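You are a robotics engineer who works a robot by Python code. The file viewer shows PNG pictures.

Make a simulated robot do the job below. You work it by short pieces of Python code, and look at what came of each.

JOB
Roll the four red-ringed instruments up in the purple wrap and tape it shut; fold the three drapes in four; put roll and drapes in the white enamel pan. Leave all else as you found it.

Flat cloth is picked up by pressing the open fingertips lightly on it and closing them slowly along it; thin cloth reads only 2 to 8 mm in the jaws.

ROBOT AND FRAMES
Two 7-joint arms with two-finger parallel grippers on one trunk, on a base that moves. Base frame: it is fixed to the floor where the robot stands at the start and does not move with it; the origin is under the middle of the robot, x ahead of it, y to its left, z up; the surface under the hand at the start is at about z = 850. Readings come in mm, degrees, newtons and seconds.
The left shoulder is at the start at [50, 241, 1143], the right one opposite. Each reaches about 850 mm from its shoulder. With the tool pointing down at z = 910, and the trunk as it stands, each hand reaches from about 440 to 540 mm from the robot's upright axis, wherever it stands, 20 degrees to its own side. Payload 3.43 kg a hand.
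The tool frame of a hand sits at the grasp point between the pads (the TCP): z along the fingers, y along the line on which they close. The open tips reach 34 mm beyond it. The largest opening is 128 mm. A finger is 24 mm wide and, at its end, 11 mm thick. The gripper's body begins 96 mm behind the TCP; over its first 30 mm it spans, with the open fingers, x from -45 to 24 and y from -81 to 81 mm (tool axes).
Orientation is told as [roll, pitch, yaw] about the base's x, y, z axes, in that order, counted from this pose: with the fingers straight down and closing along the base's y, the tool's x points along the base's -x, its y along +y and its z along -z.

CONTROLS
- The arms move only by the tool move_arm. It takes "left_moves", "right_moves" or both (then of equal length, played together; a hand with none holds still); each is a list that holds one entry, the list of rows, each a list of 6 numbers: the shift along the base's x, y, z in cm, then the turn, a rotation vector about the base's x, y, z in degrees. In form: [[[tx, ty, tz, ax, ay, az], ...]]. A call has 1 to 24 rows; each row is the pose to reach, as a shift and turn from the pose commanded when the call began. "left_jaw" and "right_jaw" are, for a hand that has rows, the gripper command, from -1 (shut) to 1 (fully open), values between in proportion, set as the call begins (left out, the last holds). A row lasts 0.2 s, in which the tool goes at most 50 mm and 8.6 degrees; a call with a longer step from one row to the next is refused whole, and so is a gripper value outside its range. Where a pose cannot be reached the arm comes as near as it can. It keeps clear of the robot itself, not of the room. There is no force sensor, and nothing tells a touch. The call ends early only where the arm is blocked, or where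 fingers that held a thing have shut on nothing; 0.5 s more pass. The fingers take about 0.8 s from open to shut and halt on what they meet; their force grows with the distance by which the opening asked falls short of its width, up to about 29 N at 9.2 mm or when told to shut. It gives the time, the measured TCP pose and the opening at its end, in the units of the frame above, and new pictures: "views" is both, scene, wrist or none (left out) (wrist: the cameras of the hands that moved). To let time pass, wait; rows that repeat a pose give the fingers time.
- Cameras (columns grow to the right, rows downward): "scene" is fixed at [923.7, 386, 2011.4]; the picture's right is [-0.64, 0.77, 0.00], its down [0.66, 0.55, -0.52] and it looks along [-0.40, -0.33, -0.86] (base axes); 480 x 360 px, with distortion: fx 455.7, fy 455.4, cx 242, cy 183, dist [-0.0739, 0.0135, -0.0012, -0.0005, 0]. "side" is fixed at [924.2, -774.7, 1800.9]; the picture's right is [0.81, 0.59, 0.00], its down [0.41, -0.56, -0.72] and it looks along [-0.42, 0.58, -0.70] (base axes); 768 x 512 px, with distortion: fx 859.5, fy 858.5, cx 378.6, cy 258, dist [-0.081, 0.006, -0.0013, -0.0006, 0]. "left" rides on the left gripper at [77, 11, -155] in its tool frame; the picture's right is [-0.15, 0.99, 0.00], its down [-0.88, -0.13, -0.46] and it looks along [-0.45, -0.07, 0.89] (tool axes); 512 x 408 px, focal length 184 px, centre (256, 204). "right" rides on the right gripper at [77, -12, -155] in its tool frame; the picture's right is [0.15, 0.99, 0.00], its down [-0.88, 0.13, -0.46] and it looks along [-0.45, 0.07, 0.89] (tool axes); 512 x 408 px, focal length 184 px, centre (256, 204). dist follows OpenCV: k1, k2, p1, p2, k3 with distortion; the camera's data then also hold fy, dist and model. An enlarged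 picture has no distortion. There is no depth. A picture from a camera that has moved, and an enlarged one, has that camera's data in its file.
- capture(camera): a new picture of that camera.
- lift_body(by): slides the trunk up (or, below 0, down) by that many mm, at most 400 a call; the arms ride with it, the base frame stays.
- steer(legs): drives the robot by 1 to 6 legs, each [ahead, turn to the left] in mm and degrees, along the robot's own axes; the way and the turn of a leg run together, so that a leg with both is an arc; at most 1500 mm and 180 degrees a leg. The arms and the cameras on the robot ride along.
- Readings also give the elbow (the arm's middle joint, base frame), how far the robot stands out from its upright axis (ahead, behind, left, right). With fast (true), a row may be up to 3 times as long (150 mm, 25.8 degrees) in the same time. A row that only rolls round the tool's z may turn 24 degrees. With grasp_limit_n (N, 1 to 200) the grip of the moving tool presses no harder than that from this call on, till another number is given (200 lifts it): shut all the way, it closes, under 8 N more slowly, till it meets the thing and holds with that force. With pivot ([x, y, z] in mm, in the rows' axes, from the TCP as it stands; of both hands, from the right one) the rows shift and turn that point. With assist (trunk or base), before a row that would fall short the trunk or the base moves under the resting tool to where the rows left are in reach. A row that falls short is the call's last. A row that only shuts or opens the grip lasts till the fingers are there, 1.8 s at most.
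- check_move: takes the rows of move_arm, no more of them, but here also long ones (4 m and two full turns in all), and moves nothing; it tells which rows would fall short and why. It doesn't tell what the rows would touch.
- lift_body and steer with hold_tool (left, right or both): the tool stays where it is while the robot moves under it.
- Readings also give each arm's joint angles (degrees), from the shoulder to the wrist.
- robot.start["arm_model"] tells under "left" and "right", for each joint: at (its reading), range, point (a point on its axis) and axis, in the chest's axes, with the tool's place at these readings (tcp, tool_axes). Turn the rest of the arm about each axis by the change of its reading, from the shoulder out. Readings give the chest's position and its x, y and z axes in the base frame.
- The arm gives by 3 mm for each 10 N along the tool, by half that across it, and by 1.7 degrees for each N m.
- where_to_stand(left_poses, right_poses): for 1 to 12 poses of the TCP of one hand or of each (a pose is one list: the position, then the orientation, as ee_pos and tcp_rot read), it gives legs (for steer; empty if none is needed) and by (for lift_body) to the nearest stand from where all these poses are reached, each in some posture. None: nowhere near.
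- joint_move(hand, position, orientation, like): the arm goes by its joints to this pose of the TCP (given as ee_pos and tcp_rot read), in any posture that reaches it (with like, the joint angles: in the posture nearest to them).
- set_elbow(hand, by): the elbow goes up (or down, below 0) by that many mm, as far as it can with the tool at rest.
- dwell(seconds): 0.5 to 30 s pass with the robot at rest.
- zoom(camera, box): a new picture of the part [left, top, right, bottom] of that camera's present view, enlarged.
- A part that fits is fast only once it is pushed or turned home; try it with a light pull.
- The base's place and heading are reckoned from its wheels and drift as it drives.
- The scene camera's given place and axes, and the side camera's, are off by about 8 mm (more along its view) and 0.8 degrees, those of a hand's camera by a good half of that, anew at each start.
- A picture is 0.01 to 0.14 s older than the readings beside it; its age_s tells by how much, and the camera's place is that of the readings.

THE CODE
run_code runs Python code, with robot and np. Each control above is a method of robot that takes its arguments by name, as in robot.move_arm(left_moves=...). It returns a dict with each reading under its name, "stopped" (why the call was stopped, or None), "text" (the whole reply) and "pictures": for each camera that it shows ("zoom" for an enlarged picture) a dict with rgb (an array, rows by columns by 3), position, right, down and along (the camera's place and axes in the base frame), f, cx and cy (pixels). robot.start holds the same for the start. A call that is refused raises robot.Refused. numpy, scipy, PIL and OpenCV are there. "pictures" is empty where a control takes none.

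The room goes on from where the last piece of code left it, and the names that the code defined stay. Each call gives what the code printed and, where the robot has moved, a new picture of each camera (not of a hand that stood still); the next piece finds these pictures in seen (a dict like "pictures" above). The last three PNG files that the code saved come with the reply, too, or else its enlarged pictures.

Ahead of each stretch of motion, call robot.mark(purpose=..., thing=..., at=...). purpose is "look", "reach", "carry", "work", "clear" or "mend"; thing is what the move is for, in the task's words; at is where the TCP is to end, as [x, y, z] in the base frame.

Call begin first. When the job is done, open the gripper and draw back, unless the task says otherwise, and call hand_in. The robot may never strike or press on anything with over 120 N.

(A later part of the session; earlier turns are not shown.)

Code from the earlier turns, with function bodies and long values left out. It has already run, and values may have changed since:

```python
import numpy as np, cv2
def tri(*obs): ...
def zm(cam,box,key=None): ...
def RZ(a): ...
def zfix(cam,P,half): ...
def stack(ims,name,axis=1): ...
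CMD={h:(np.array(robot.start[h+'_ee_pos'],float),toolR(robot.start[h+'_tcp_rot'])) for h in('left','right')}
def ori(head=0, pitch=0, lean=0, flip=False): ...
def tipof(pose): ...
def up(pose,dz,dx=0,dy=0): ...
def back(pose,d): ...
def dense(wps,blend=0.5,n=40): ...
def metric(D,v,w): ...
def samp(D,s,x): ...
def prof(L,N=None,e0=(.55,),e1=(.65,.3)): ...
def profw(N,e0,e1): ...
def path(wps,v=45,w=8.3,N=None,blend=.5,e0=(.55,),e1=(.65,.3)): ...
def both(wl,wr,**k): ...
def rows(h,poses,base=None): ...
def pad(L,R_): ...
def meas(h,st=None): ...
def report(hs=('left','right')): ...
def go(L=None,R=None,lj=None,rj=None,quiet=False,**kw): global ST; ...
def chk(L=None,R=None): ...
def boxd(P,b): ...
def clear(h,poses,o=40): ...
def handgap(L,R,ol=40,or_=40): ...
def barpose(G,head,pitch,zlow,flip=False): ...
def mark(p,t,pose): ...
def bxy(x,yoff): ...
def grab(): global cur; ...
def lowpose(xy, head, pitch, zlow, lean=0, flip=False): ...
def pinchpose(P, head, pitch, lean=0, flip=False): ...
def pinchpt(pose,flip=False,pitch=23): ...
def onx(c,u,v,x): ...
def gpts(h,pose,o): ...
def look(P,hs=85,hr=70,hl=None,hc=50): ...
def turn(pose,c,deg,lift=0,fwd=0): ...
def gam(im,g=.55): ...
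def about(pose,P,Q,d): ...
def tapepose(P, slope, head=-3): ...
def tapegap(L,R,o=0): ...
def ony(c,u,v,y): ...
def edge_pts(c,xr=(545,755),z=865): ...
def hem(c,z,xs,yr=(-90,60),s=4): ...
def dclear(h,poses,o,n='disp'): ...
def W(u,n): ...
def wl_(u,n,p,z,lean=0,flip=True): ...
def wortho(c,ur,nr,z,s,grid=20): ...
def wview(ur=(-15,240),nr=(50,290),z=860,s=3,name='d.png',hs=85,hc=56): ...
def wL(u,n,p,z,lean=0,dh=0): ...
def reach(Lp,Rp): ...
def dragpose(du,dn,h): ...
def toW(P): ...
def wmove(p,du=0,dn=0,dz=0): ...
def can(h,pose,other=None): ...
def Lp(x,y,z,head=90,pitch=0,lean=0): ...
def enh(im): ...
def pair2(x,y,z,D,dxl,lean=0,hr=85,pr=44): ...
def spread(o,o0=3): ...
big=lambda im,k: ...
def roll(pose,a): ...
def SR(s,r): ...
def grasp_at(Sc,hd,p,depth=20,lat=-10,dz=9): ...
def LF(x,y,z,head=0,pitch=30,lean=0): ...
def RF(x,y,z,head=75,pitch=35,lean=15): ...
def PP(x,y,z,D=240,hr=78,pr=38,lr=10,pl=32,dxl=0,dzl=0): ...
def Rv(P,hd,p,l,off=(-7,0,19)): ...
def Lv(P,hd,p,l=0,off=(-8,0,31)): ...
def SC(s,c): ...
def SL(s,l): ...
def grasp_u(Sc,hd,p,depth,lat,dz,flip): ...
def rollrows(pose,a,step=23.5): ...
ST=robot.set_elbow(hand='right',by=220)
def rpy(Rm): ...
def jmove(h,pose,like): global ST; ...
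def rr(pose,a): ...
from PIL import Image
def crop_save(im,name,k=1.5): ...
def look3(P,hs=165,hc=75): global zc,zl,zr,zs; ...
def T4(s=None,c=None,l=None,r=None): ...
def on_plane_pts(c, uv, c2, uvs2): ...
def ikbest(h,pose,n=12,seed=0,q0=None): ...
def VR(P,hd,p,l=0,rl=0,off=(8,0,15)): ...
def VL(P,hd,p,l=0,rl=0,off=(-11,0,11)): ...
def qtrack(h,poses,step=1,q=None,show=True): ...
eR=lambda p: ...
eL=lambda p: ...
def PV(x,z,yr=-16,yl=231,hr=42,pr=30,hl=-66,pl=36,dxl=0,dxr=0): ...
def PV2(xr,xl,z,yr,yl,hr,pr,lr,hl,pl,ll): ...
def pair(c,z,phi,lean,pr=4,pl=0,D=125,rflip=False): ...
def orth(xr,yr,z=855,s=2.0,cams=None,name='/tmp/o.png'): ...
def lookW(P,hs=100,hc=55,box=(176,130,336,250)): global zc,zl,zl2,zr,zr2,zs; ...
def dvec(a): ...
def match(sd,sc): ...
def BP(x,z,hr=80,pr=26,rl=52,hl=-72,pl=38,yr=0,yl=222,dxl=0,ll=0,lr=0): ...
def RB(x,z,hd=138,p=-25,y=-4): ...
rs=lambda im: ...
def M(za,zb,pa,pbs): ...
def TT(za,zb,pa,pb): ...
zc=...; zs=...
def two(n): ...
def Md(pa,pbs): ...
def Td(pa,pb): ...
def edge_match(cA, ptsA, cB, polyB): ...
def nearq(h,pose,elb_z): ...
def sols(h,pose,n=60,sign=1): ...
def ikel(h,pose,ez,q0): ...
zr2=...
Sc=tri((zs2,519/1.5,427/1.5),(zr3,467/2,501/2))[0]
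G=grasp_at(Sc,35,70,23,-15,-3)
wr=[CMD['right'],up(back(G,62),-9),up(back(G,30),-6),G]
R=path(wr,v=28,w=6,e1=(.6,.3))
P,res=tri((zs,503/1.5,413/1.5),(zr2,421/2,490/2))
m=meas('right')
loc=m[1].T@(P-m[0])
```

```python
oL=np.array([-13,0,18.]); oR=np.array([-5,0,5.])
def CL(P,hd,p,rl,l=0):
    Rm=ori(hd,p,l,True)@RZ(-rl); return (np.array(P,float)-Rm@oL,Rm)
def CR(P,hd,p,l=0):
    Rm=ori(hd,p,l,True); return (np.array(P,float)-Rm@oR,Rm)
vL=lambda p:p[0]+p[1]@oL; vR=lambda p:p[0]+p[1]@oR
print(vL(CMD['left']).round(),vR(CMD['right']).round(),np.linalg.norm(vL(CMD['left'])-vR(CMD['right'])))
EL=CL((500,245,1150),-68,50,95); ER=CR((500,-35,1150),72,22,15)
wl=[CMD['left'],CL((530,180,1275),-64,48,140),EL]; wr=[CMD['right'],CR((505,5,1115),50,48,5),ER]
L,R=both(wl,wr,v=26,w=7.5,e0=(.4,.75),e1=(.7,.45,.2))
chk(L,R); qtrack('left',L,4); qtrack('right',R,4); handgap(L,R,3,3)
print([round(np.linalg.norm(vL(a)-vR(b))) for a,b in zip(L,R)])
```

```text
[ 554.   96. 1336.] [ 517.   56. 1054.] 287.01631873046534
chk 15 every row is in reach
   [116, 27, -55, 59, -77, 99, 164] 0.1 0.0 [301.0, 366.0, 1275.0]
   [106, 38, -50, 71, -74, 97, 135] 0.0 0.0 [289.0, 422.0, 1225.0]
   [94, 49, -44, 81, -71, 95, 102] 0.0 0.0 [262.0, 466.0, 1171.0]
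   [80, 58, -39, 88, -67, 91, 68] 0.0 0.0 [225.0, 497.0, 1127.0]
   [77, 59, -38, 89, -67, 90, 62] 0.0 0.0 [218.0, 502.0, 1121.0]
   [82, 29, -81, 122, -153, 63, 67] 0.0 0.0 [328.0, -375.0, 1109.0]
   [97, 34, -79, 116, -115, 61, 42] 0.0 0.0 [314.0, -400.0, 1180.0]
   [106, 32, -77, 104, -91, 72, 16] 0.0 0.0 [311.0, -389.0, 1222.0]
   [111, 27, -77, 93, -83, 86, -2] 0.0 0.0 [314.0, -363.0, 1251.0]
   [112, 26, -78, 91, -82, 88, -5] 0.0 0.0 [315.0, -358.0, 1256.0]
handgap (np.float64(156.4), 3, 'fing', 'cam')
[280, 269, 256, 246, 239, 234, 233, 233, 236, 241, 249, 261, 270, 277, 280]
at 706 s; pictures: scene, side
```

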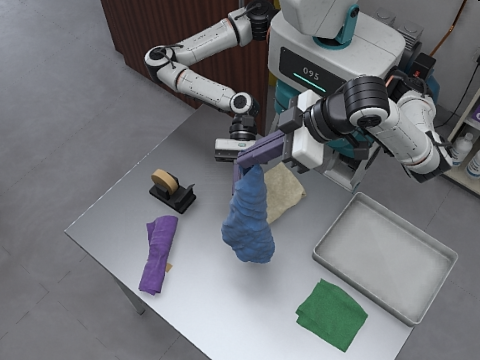

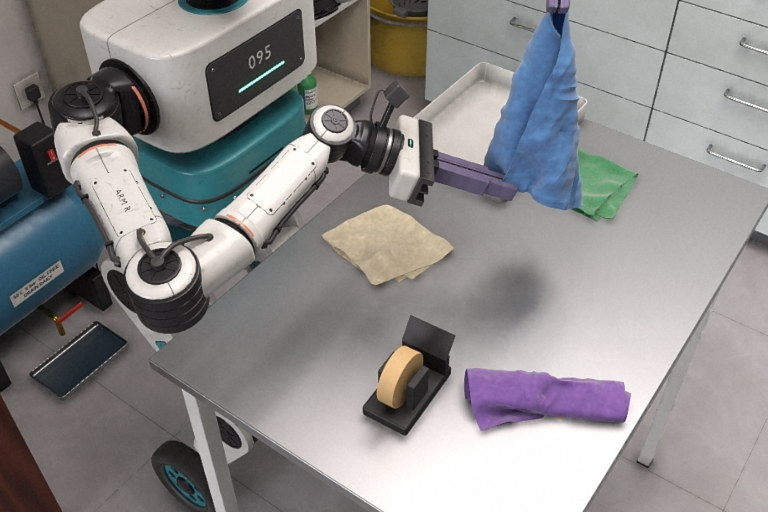

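```python
mark('work','blue drape',ER)
go(L,R); robot.dwell(seconds=1.0)
look3((500,105,1030),190,110)
```

```text
t 709.6 rows 15 chest z 1141.7
  left tip [ 516.   238.4 1138.2] err [-0.4 -0.7 -0.7] 0.2 open 1.9 q [77, 60, -38, 89, -66, 90, 62]
  right tip [ 510.7  -21.1 1125.9] err [-0.2  1.4  0.1] 0.3 open 1.9 q [112, 25, -77, 91, -83, 89, -5]
at 712 s; pictures: scene, right, left, side, a.png, b.png, c.png
```

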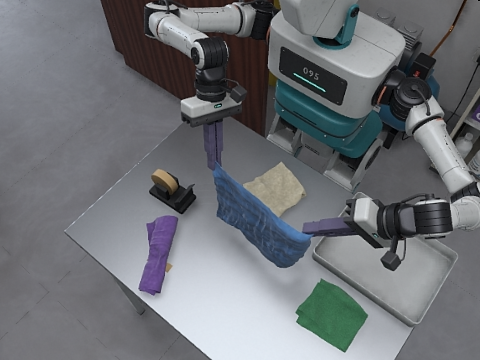

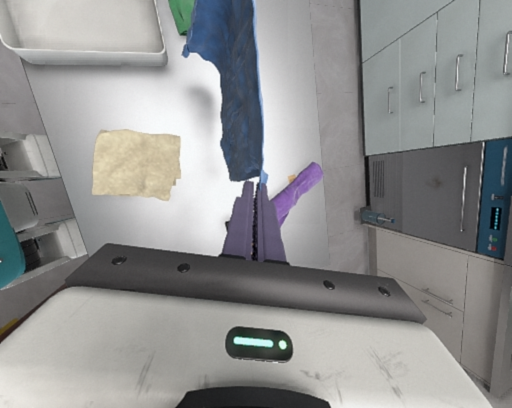

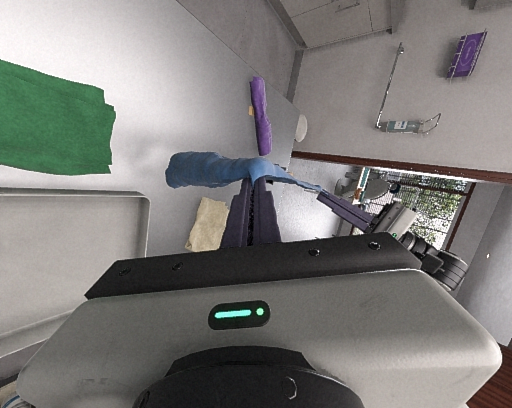

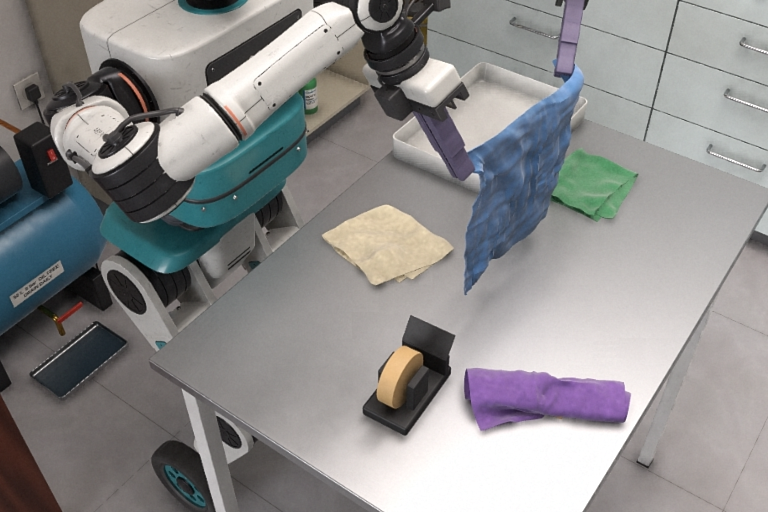

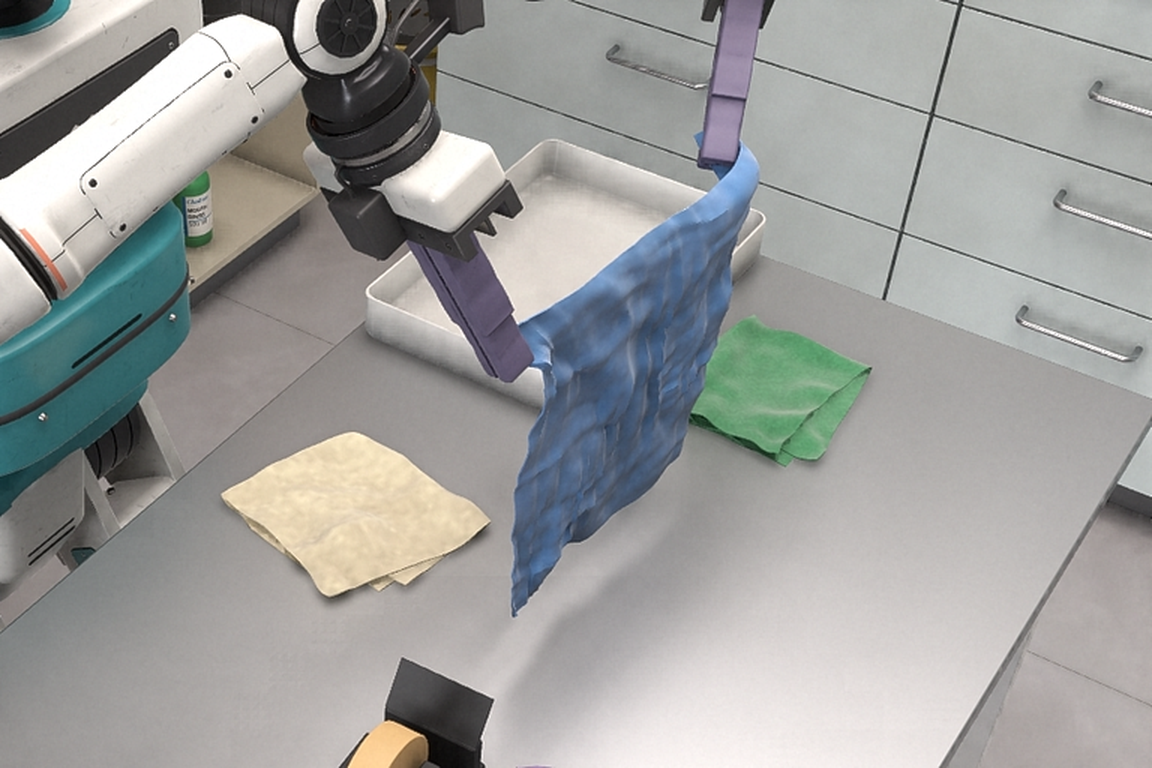

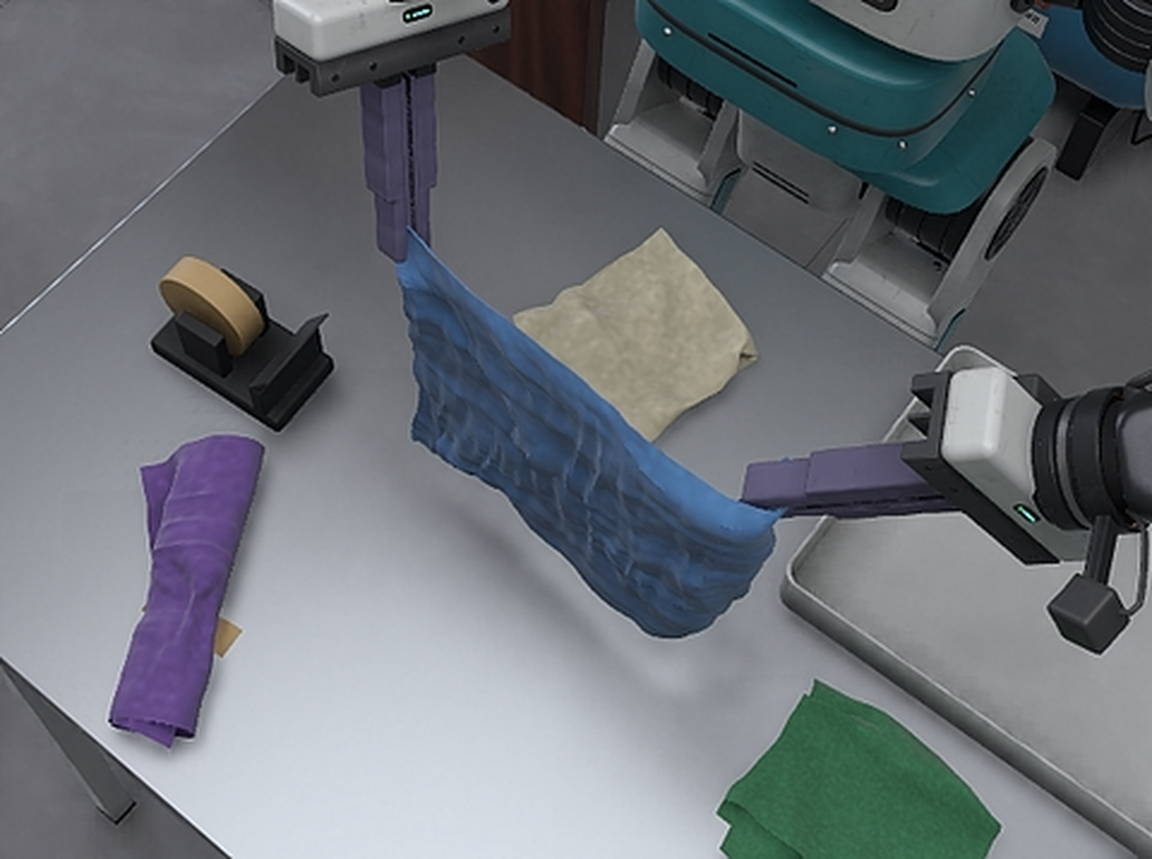

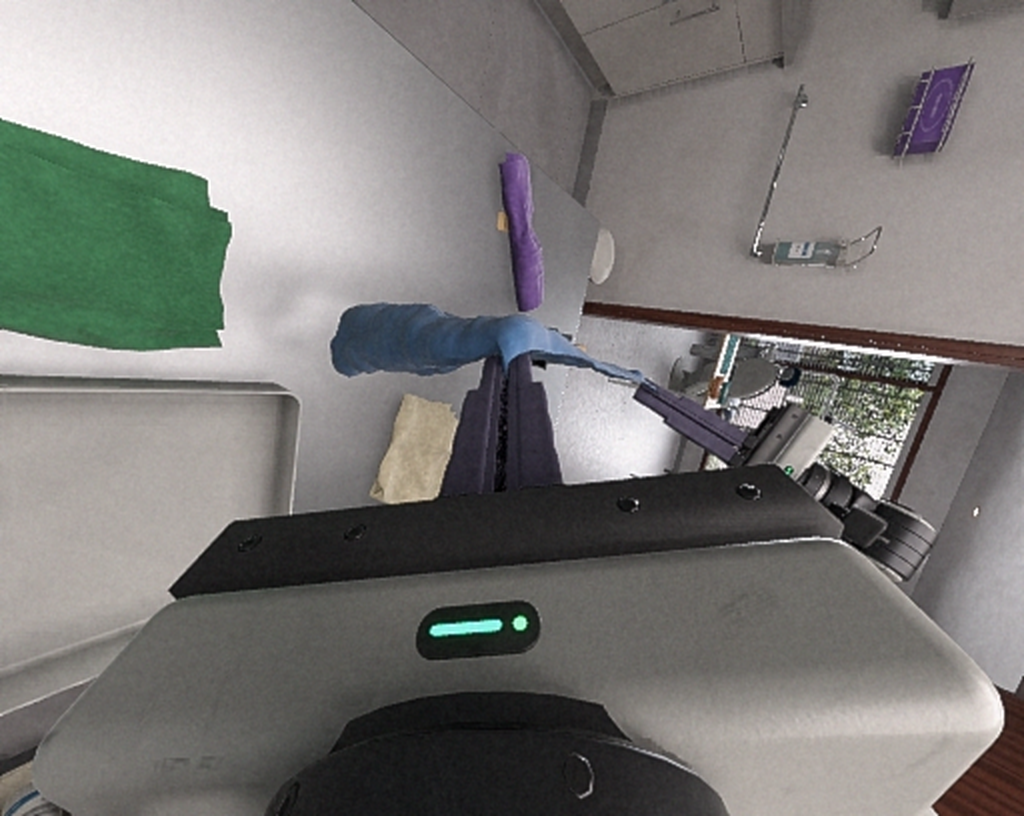

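```python
print('LR',T4(s=(513,615),c=(413,438)))
zr2=zm('right',[150,0,310,128]); zl2=zm('left',[140,130,260,226])
stack([gam(zr2['rgb'],.6),gam(zl2['rgb'],.6)],'/tmp/c.png'); crop_save(np.array(Image.open('/tmp/c.png')),'/tmp/c.png',1.7)
print('top'); edge_match(zs,np.array([(528,322),(570,296),(620,258),(670,218),(720,183),(737,160)])/1.5,zc,np.array([(408,228),(450,275),(520,335),(600,395),(660,450),(720,490),(745,503),(780,510)])/2.4)
print('bottom'); edge_match(zs,np.array([(540,575),(565,543),(600,530),(640,495),(680,455)])/1.5,zc,np.array([(413,438),(450,462),(500,490),(560,555),(620,615),(660,637),(700,630),(745,595)])/2.4)
```

```text
LR (array([524.5, -16.2, 904.8]), array([0.3, 0.3]))
top
[352. 215.] [([511.2, -8.6, 1150.4], 0.1), ([510.9, -7.6, 1149.5], 0.1)] min 0.1
[380. 197.] [([520.0, 26.7, 1152.6], 0.0), ([520.0, 26.7, 1152.6], 0.0)] min 0.0
[413. 172.] [([526.3, 78.0, 1154.3], 0.0), ([526.3, 78.0, 1154.3], 0.0)] min 0.0
[447. 145.] [([527.7, 143.5, 1149.4], 0.0), ([527.7, 143.5, 1149.4], 0.0)] min 0.0
[480. 122.] [([527.5, 219.2, 1137.0], 0.3), ([526.1, 222.7, 1134.7], 0.3)] min 0.3
[491. 107.] [([536.5, 220.4, 1157.7], 0.0), ([533.2, 229.0, 1152.1], 0.0)] min 0.0
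bottom
[360. 383.] [([536.4, -3.3, 940.5], 1.1), ([432.9, 199.9, 714.7], 0.2)] min 0.2
[377. 362.] [([547.0, 7.2, 969.2], 0.8), ([450.6, 205.9, 758.6], 0.2)] min 0.1
[400. 353.] [([523.7, 111.1, 888.3], 0.1), ([482.5, 201.9, 794.9], 0.1)] min 0.1
[427. 330.] [([533.7, 152.1, 898.8], 0.0), ([513.0, 201.4, 851.0], 0.1)] min 0.0
[453. 303.] [([547.7, 181.1, 926.1], 0.8), ([546.9, 182.8, 924.6], 0.8)] min 0.8
at 712 s; pictures: c.png
```

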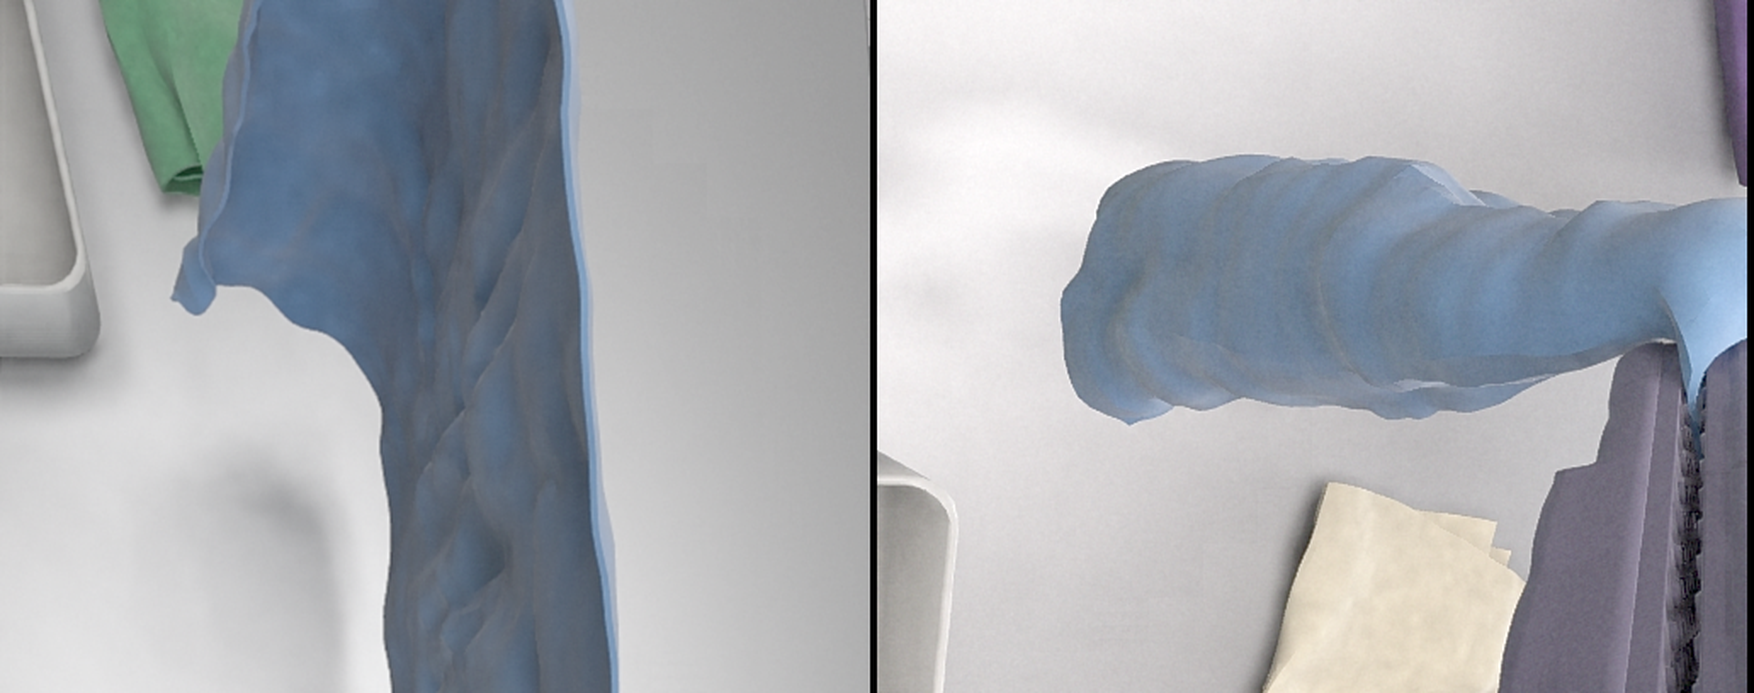

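```python
xL=lambda p:p[0]+p[1]@np.array([5,0,34.]); xR=lambda p:p[0]+p[1]@np.array([12,0,4.])
print('now',np.linalg.norm(xL(CMD['left'])-xR(CMD['right'])))
EL=CL((490,255,1122),-78,45,35); ER=CR((490,-42,1122),76,16,15)
L,R=both([CMD['left'],EL],[CMD['right'],ER],v=26,w=7.5,e0=(.4,.75),e1=(.7,.45,.2))
print([round(np.linalg.norm(xL(a)-xR(b))) for a,b in zip(L,R)])
t=chk(L,R); qtrack('left',L,100); qtrack('right',R,100)
if 'every row' in t and max(np.linalg.norm(xL(a)-xR(b)) for a,b in zip(L,R))<np.linalg.norm(xL(CMD['left'])-xR(CMD['right']))+4:
    mark('work','blue drape',ER)
    go(L,R); robot.dwell(seconds=.8)
    look3((500,105,1000),190,110)
    zr2=zm('right',[150,0,350,160]); zl2=zm('left',[130,110,330,270])
    stack([gam(zr2['rgb'],.6),gam(zl2['rgb'],.6)],'/tmp/c.png'); crop_save(np.array(Image.open('/tmp/c.png')),'/tmp/c.png',1.7)
```

```text
now 262.33718147148267
[262, 262, 262, 262, 262, 262, 262, 262, 262, 262, 262, 262]
chk 12 every row is in reach
   [77, 59, -38, 88, -66, 91, 59] 0.0 0.0 [219.0, 501.0, 1121.0]
   [76, 53, -35, 84, -69, 101, -5] 0.0 0.0 [242.0, 483.0, 1112.0]
   [111, 25, -77, 92, -83, 89, -5] 0.0 0.0 [317.0, -357.0, 1252.0]
   [111, 25, -79, 94, -83, 91, -7] 0.0 0.0 [319.0, -354.0, 1248.0]
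t 715.0 rows 12 chest z 1141.7
  left tip [ 501.5  237.9 1117.7] err [ 0.3 -0.2 -0.6] 0.3 open 1.9 q [76, 53, -35, 84, -69, 102, -5]
  right tip [ 499.8  -30.6 1096.1] err [-0.1  0.7 -0.4] 0.3 open 1.9 q [111, 25, -79, 94, -83, 91, -6]
at 716 s; pictures: scene, right, left, side, a.png, b.png, c.png
```

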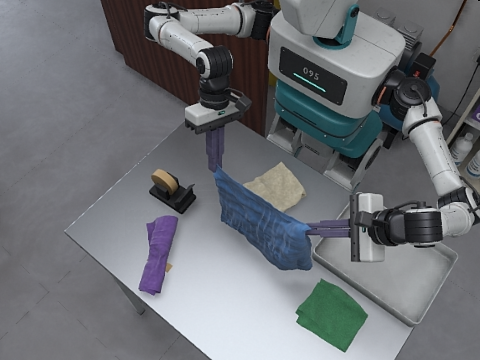

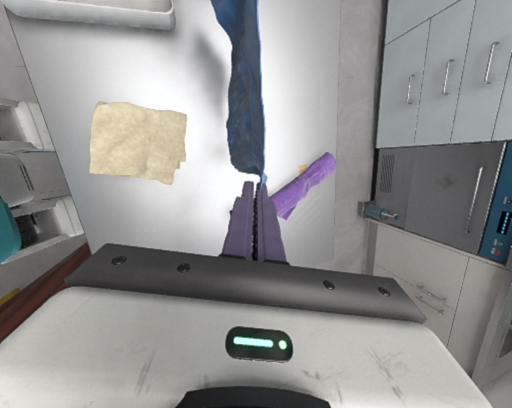

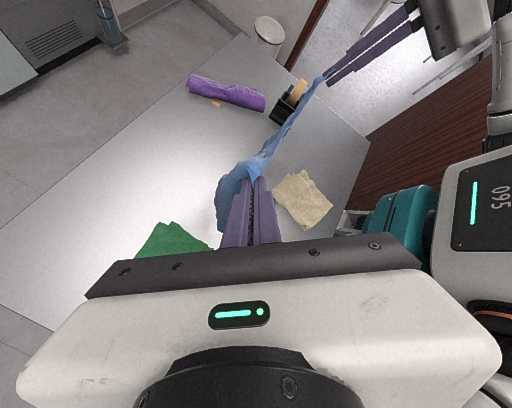

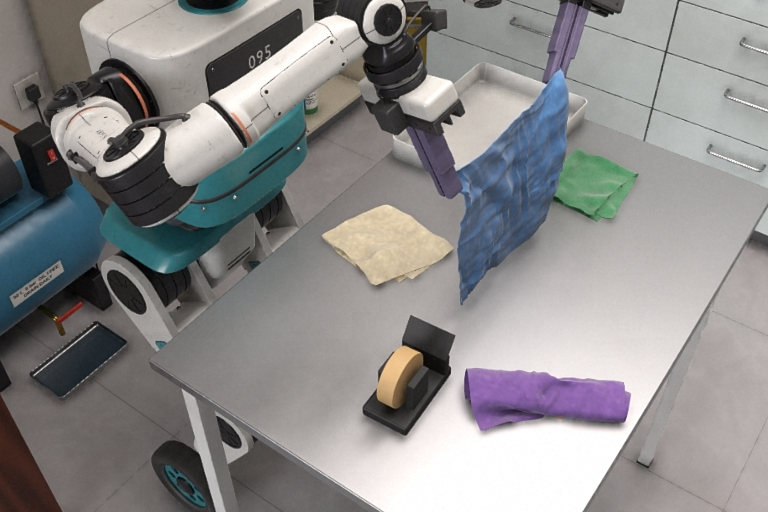

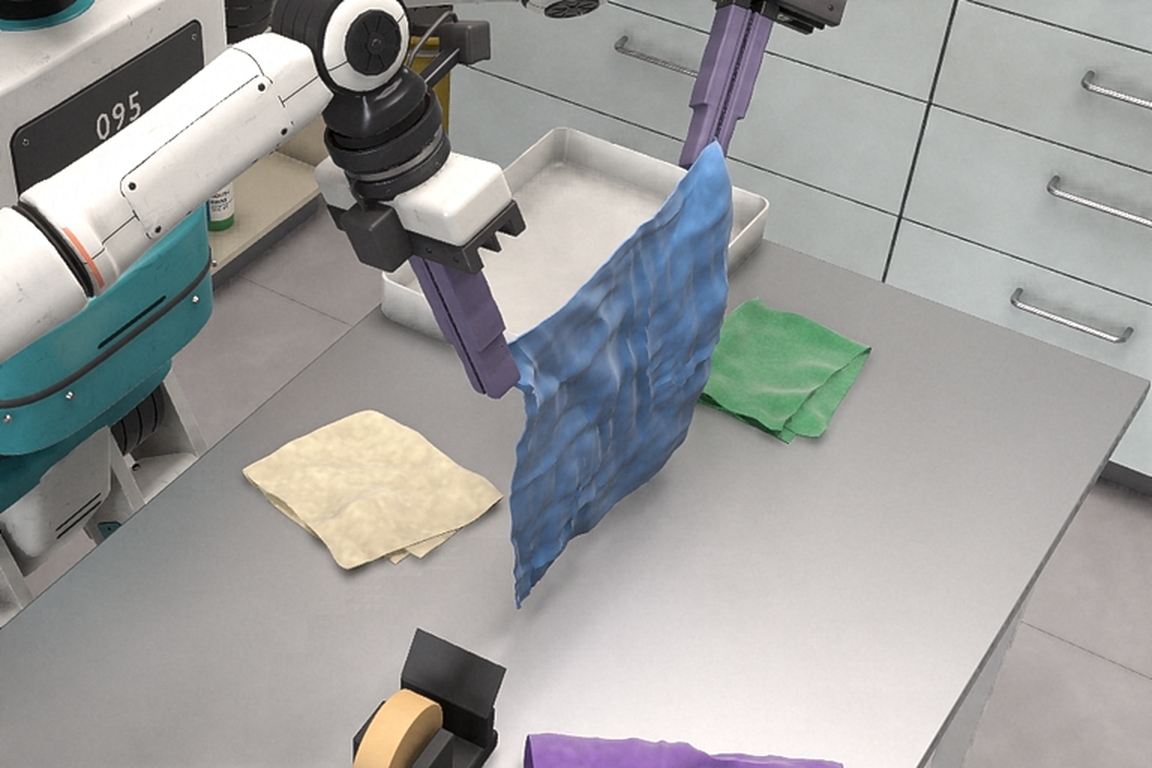

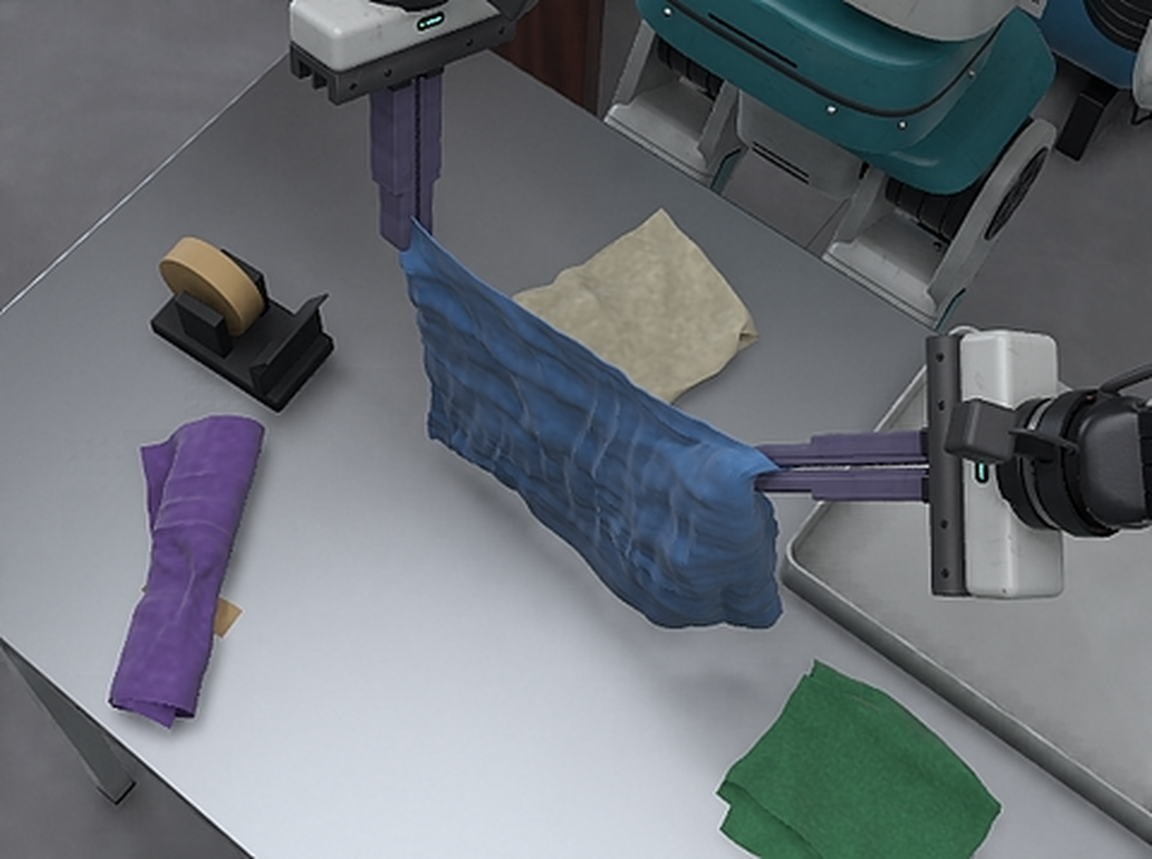

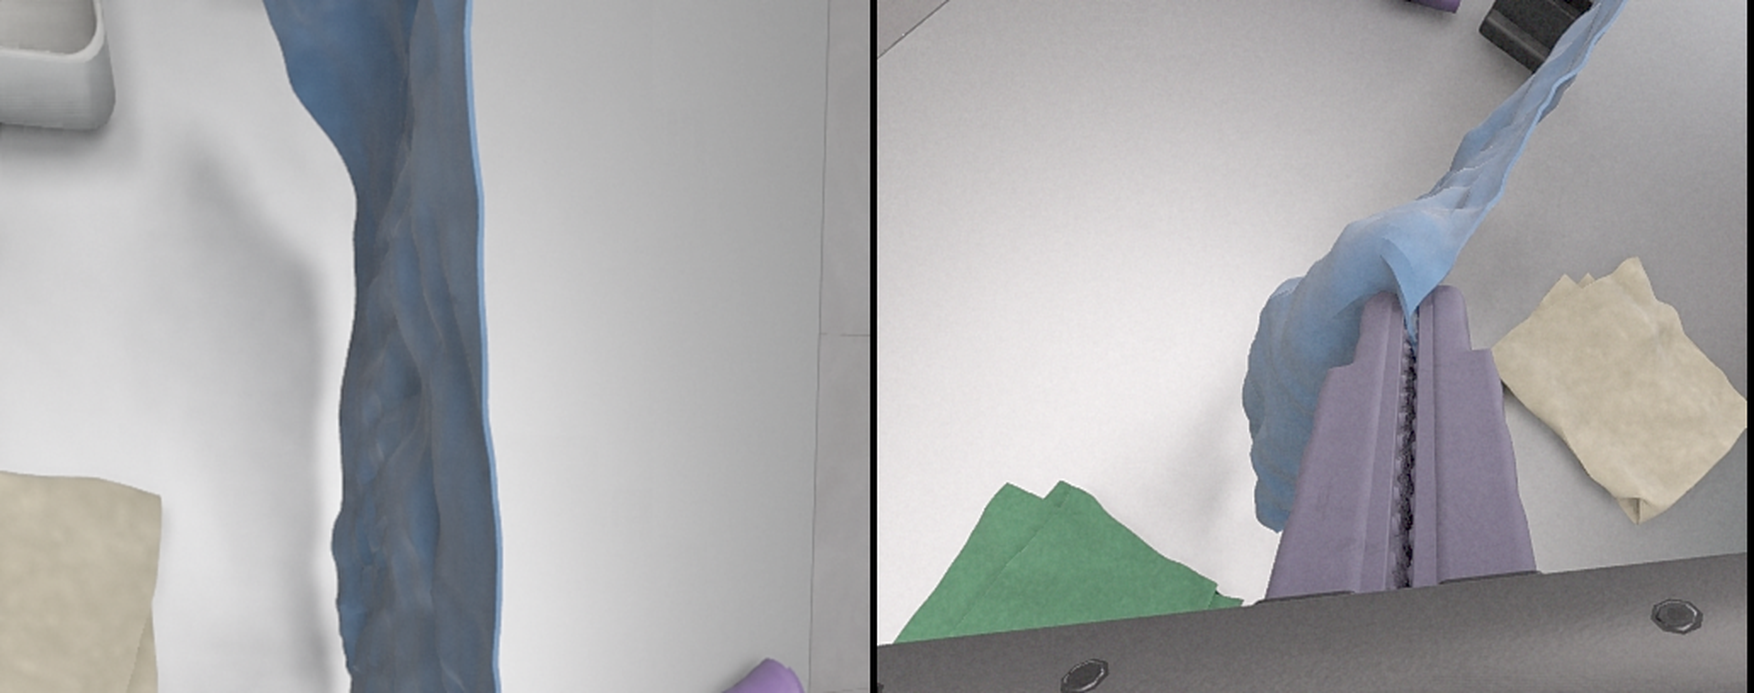

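```python
def BP(x,z,hl,pl,rl,ll,hr,pr,lr,yc=106.5,D=263,dxl=0,dzl=0):
    r=CR((x,0,z),hr,pr,lr); l=CL((x+dxl,0,z+dzl),hl,pl,rl,ll)
    r=up(r,0,0,yc-D/2-xR(r)[1]); l=up(l,0,0,yc+D/2-xL(l)[1]); return l,r
print((xL(CMD['left'])+xR(CMD['right']))/2, xL(CMD['left']),xR(CMD['right']))
yc=((xL(CMD['left'])+xR(CMD['right']))/2)[1]
K=[BP(472,1100,-78,45,33,0,76,16,15,yc,dzl=-5),BP(505,1072,-74,45,28,0,76,16,12,yc,dzl=-8),BP(575,1022,-66,45,20,0,76,16,12,yc,dzl=-8),BP(655,975,-58,45,12,0,76,16,14,yc,dzl=-8)]
L,R=both([CMD['left']]+[k[0] for k in K],[CMD['right']]+[k[1] for k in K],v=20,w=5,e0=(.4,.75),e1=(.7,.45,.2))
print([round(np.linalg.norm(xL(a)-xR(b))) for a,b in zip(L,R)]); print([round(xL(a)[0]-xR(b)[0]) for a,b in zip(L,R)])
t=chk(L,R); qtrack('left',L,5); qtrack('right',R,5); clear('left',L,3); clear('right',R,3)
```

```text
[ 498.54361748  104.91199455 1124.28353573] [ 504.61872452  235.88181361 1121.11239488] [ 492.46851044  -26.0578245  1127.45467659]
[263, 263, 263, 263, 263, 263, 263, 263, 263, 263, 264, 264, 264, 264, 264]
[13, 13, 8, 8, 8, 9, 9, 10, 11, 11, 12, 12, 13, 13, 13]
chk 15 every row is in reach
   [75, 55, -34, 86, -69, 101, -5] 0.2 0.0 [236.0, 487.0, 1108.0]
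   [66, 54, -35, 86, -75, 91, -17] 0.0 0.0 [231.0, 486.0, 1080.0]
   [66, 45, -40, 72, -86, 82, -28] 0.0 0.0 [263.0, 453.0, 1065.0]
   [68, 40, -41, 63, -89, 78, -34] 0.0 0.0 [282.0, 431.0, 1063.0]
   [110, 26, -79, 95, -83, 90, -5] 0.1 0.0 [319.0, -357.0, 1245.0]
   [103, 24, -83, 88, -87, 85, -12] 0.0 0.0 [334.0, -349.0, 1210.0]
   [97, 17, -86, 68, -91, 78, -26] 0.0 0.0 [350.0, -310.0, 1181.0]
   [95, 11, -86, 55, -92, 75, -34] 0.1 0.0 [357.0, -281.0, 1168.0]
left clear {}
right clear {}
at 716 s; pictures: scene, side
```

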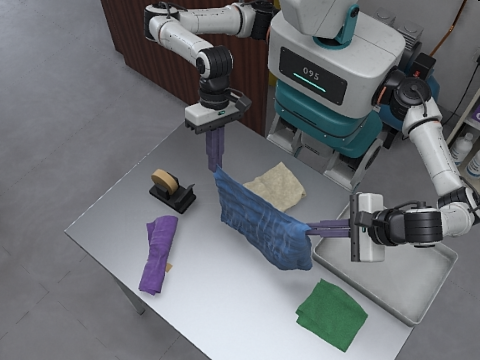

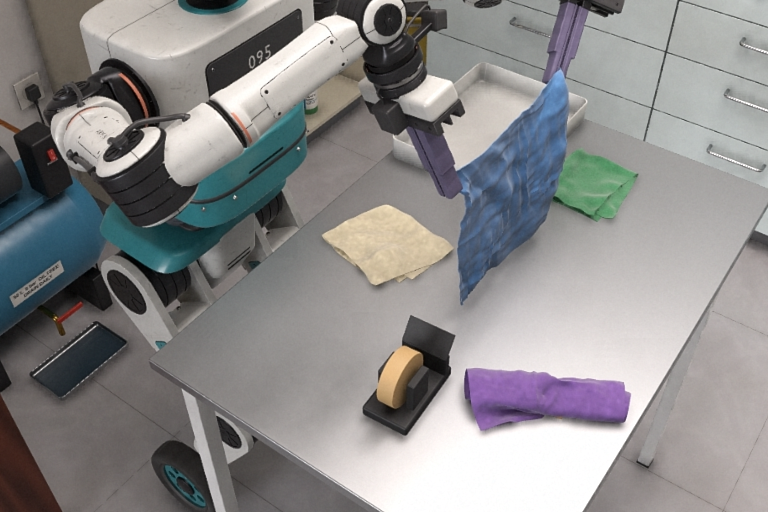

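```python
K=[BP(474,1100,-78,45,33,0,76,16,15,yc,dzl=-5,dxl=-2),BP(507,1072,-74,45,28,0,76,16,12,yc,dzl=-8,dxl=-6),BP(577,1022,-66,45,20,0,76,16,12,yc,dzl=-8,dxl=-8),BP(657,975,-58,45,12,0,76,16,14,yc,dzl=-8,dxl=-10)]
L,R=both([CMD['left']]+[k[0] for k in K],[CMD['right']]+[k[1] for k in K],v=20,w=5,e0=(.4,.75),e1=(.7,.45,.2))
mark('work','blue drape',R[-1])
go(L,R)
look3((570,105,880),190,100)
zl2=zm('left',[130,90,380,290]); crop_save(gam(zl2['rgb'],.7),'/tmp/c.png',2)
```

```text
t 719.6 rows 15 chest z 1142.6
  left tip [659.9 239.  964.2] err [-0.1  0.  -0.3] 0.4 open 1.9 q [67, 42, -42, 66, -89, 78, -32]
  right tip [666.6 -31.1 949. ] err [ 0.4  0.4 -0.3] 0.3 open 1.9 q [94, 11, -86, 54, -92, 75, -35]
at 720 s; pictures: scene, right, left, side, a.png, b.png, c.png
```

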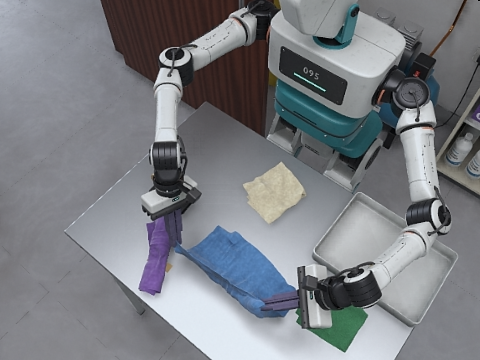

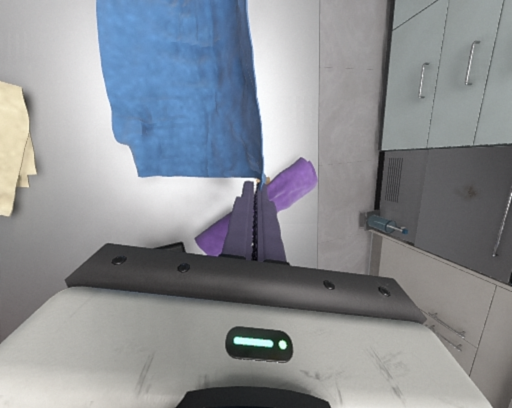

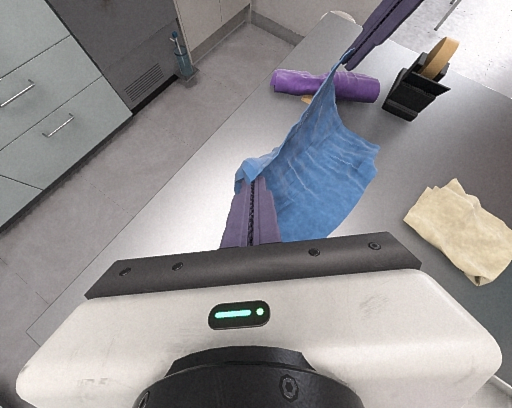

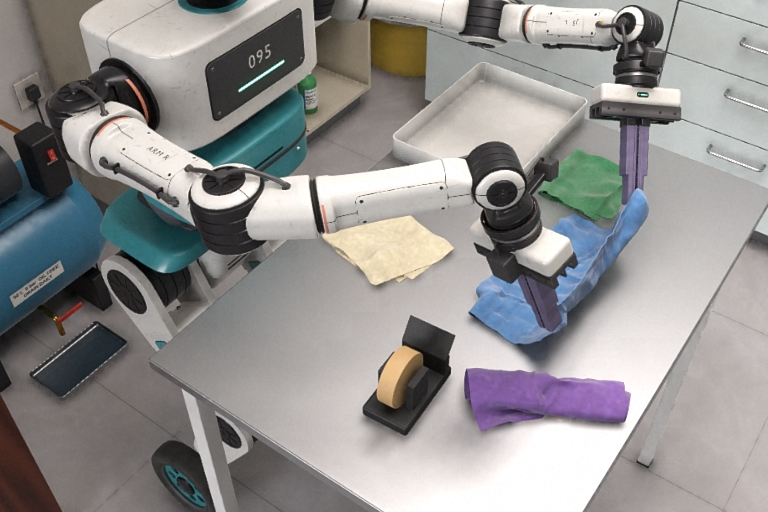

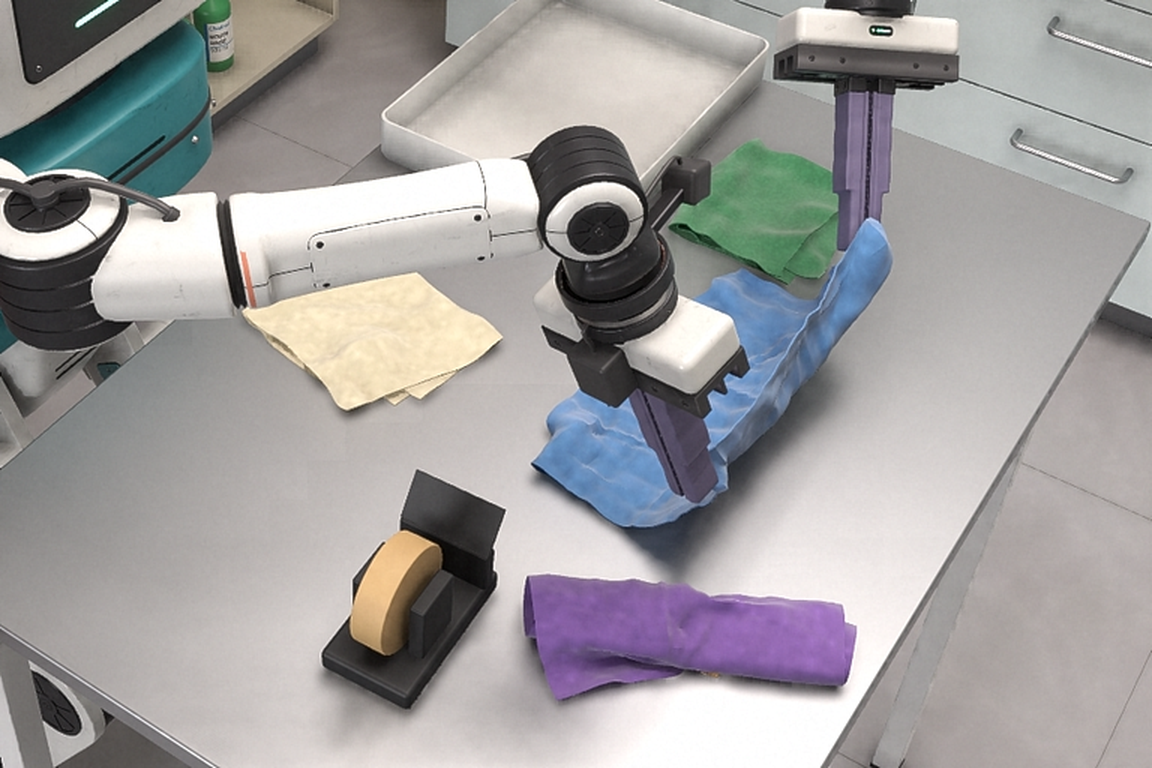

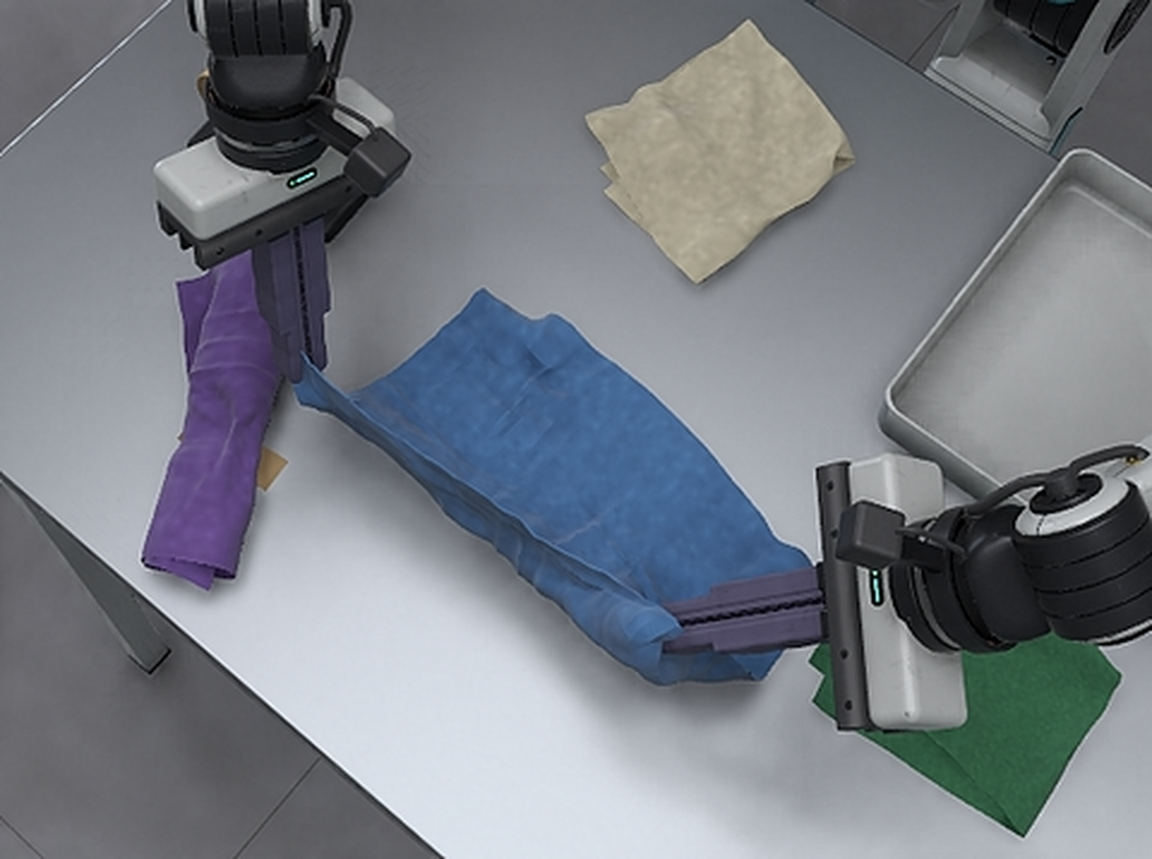

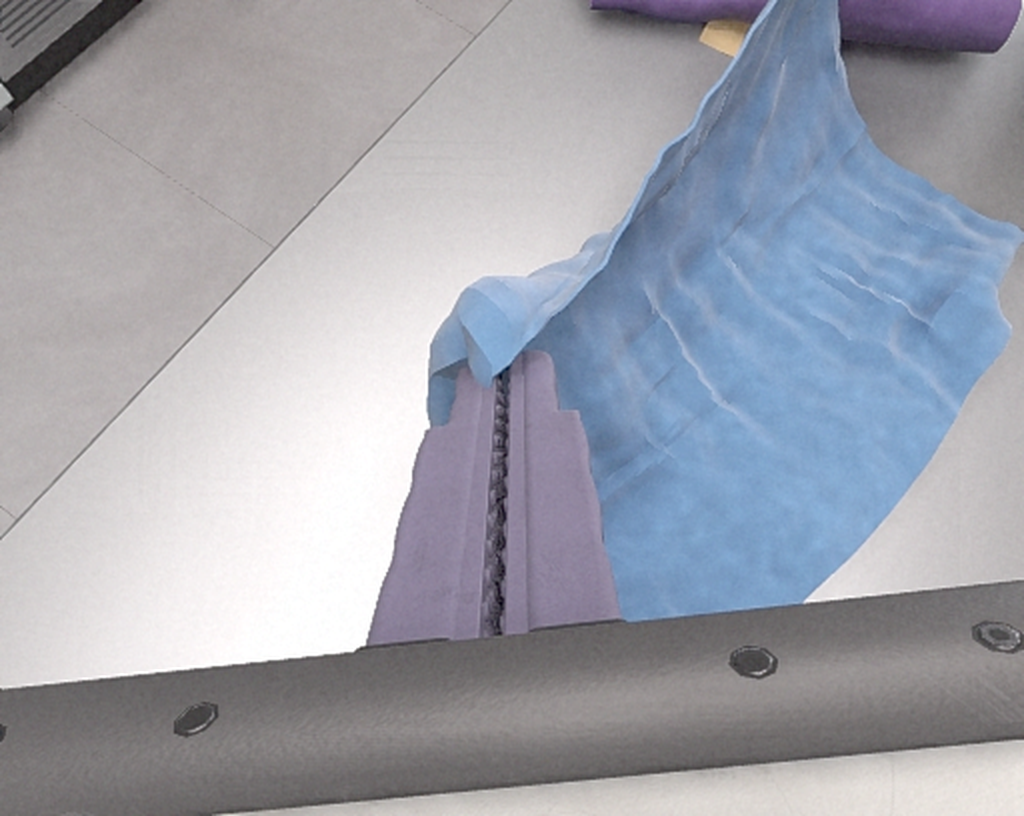

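```python
orth((460,700),(-70,300),z=853,s=2.2)
zs2=zfix('side',(520,0,855),40); zr2=zm('right',[90,110,190,190])
stack([rs(zs2['rgb'],600) if False else zs2['rgb'],gam(zr2['rgb'],.9)],'/tmp/b.png')
zs3=zfix('side',(540,260,855),48); crop_save(zs3['rgb'],'/tmp/a.png',1.3)
```

```text
at 720 s; pictures: o.png, b.png, a.png
```

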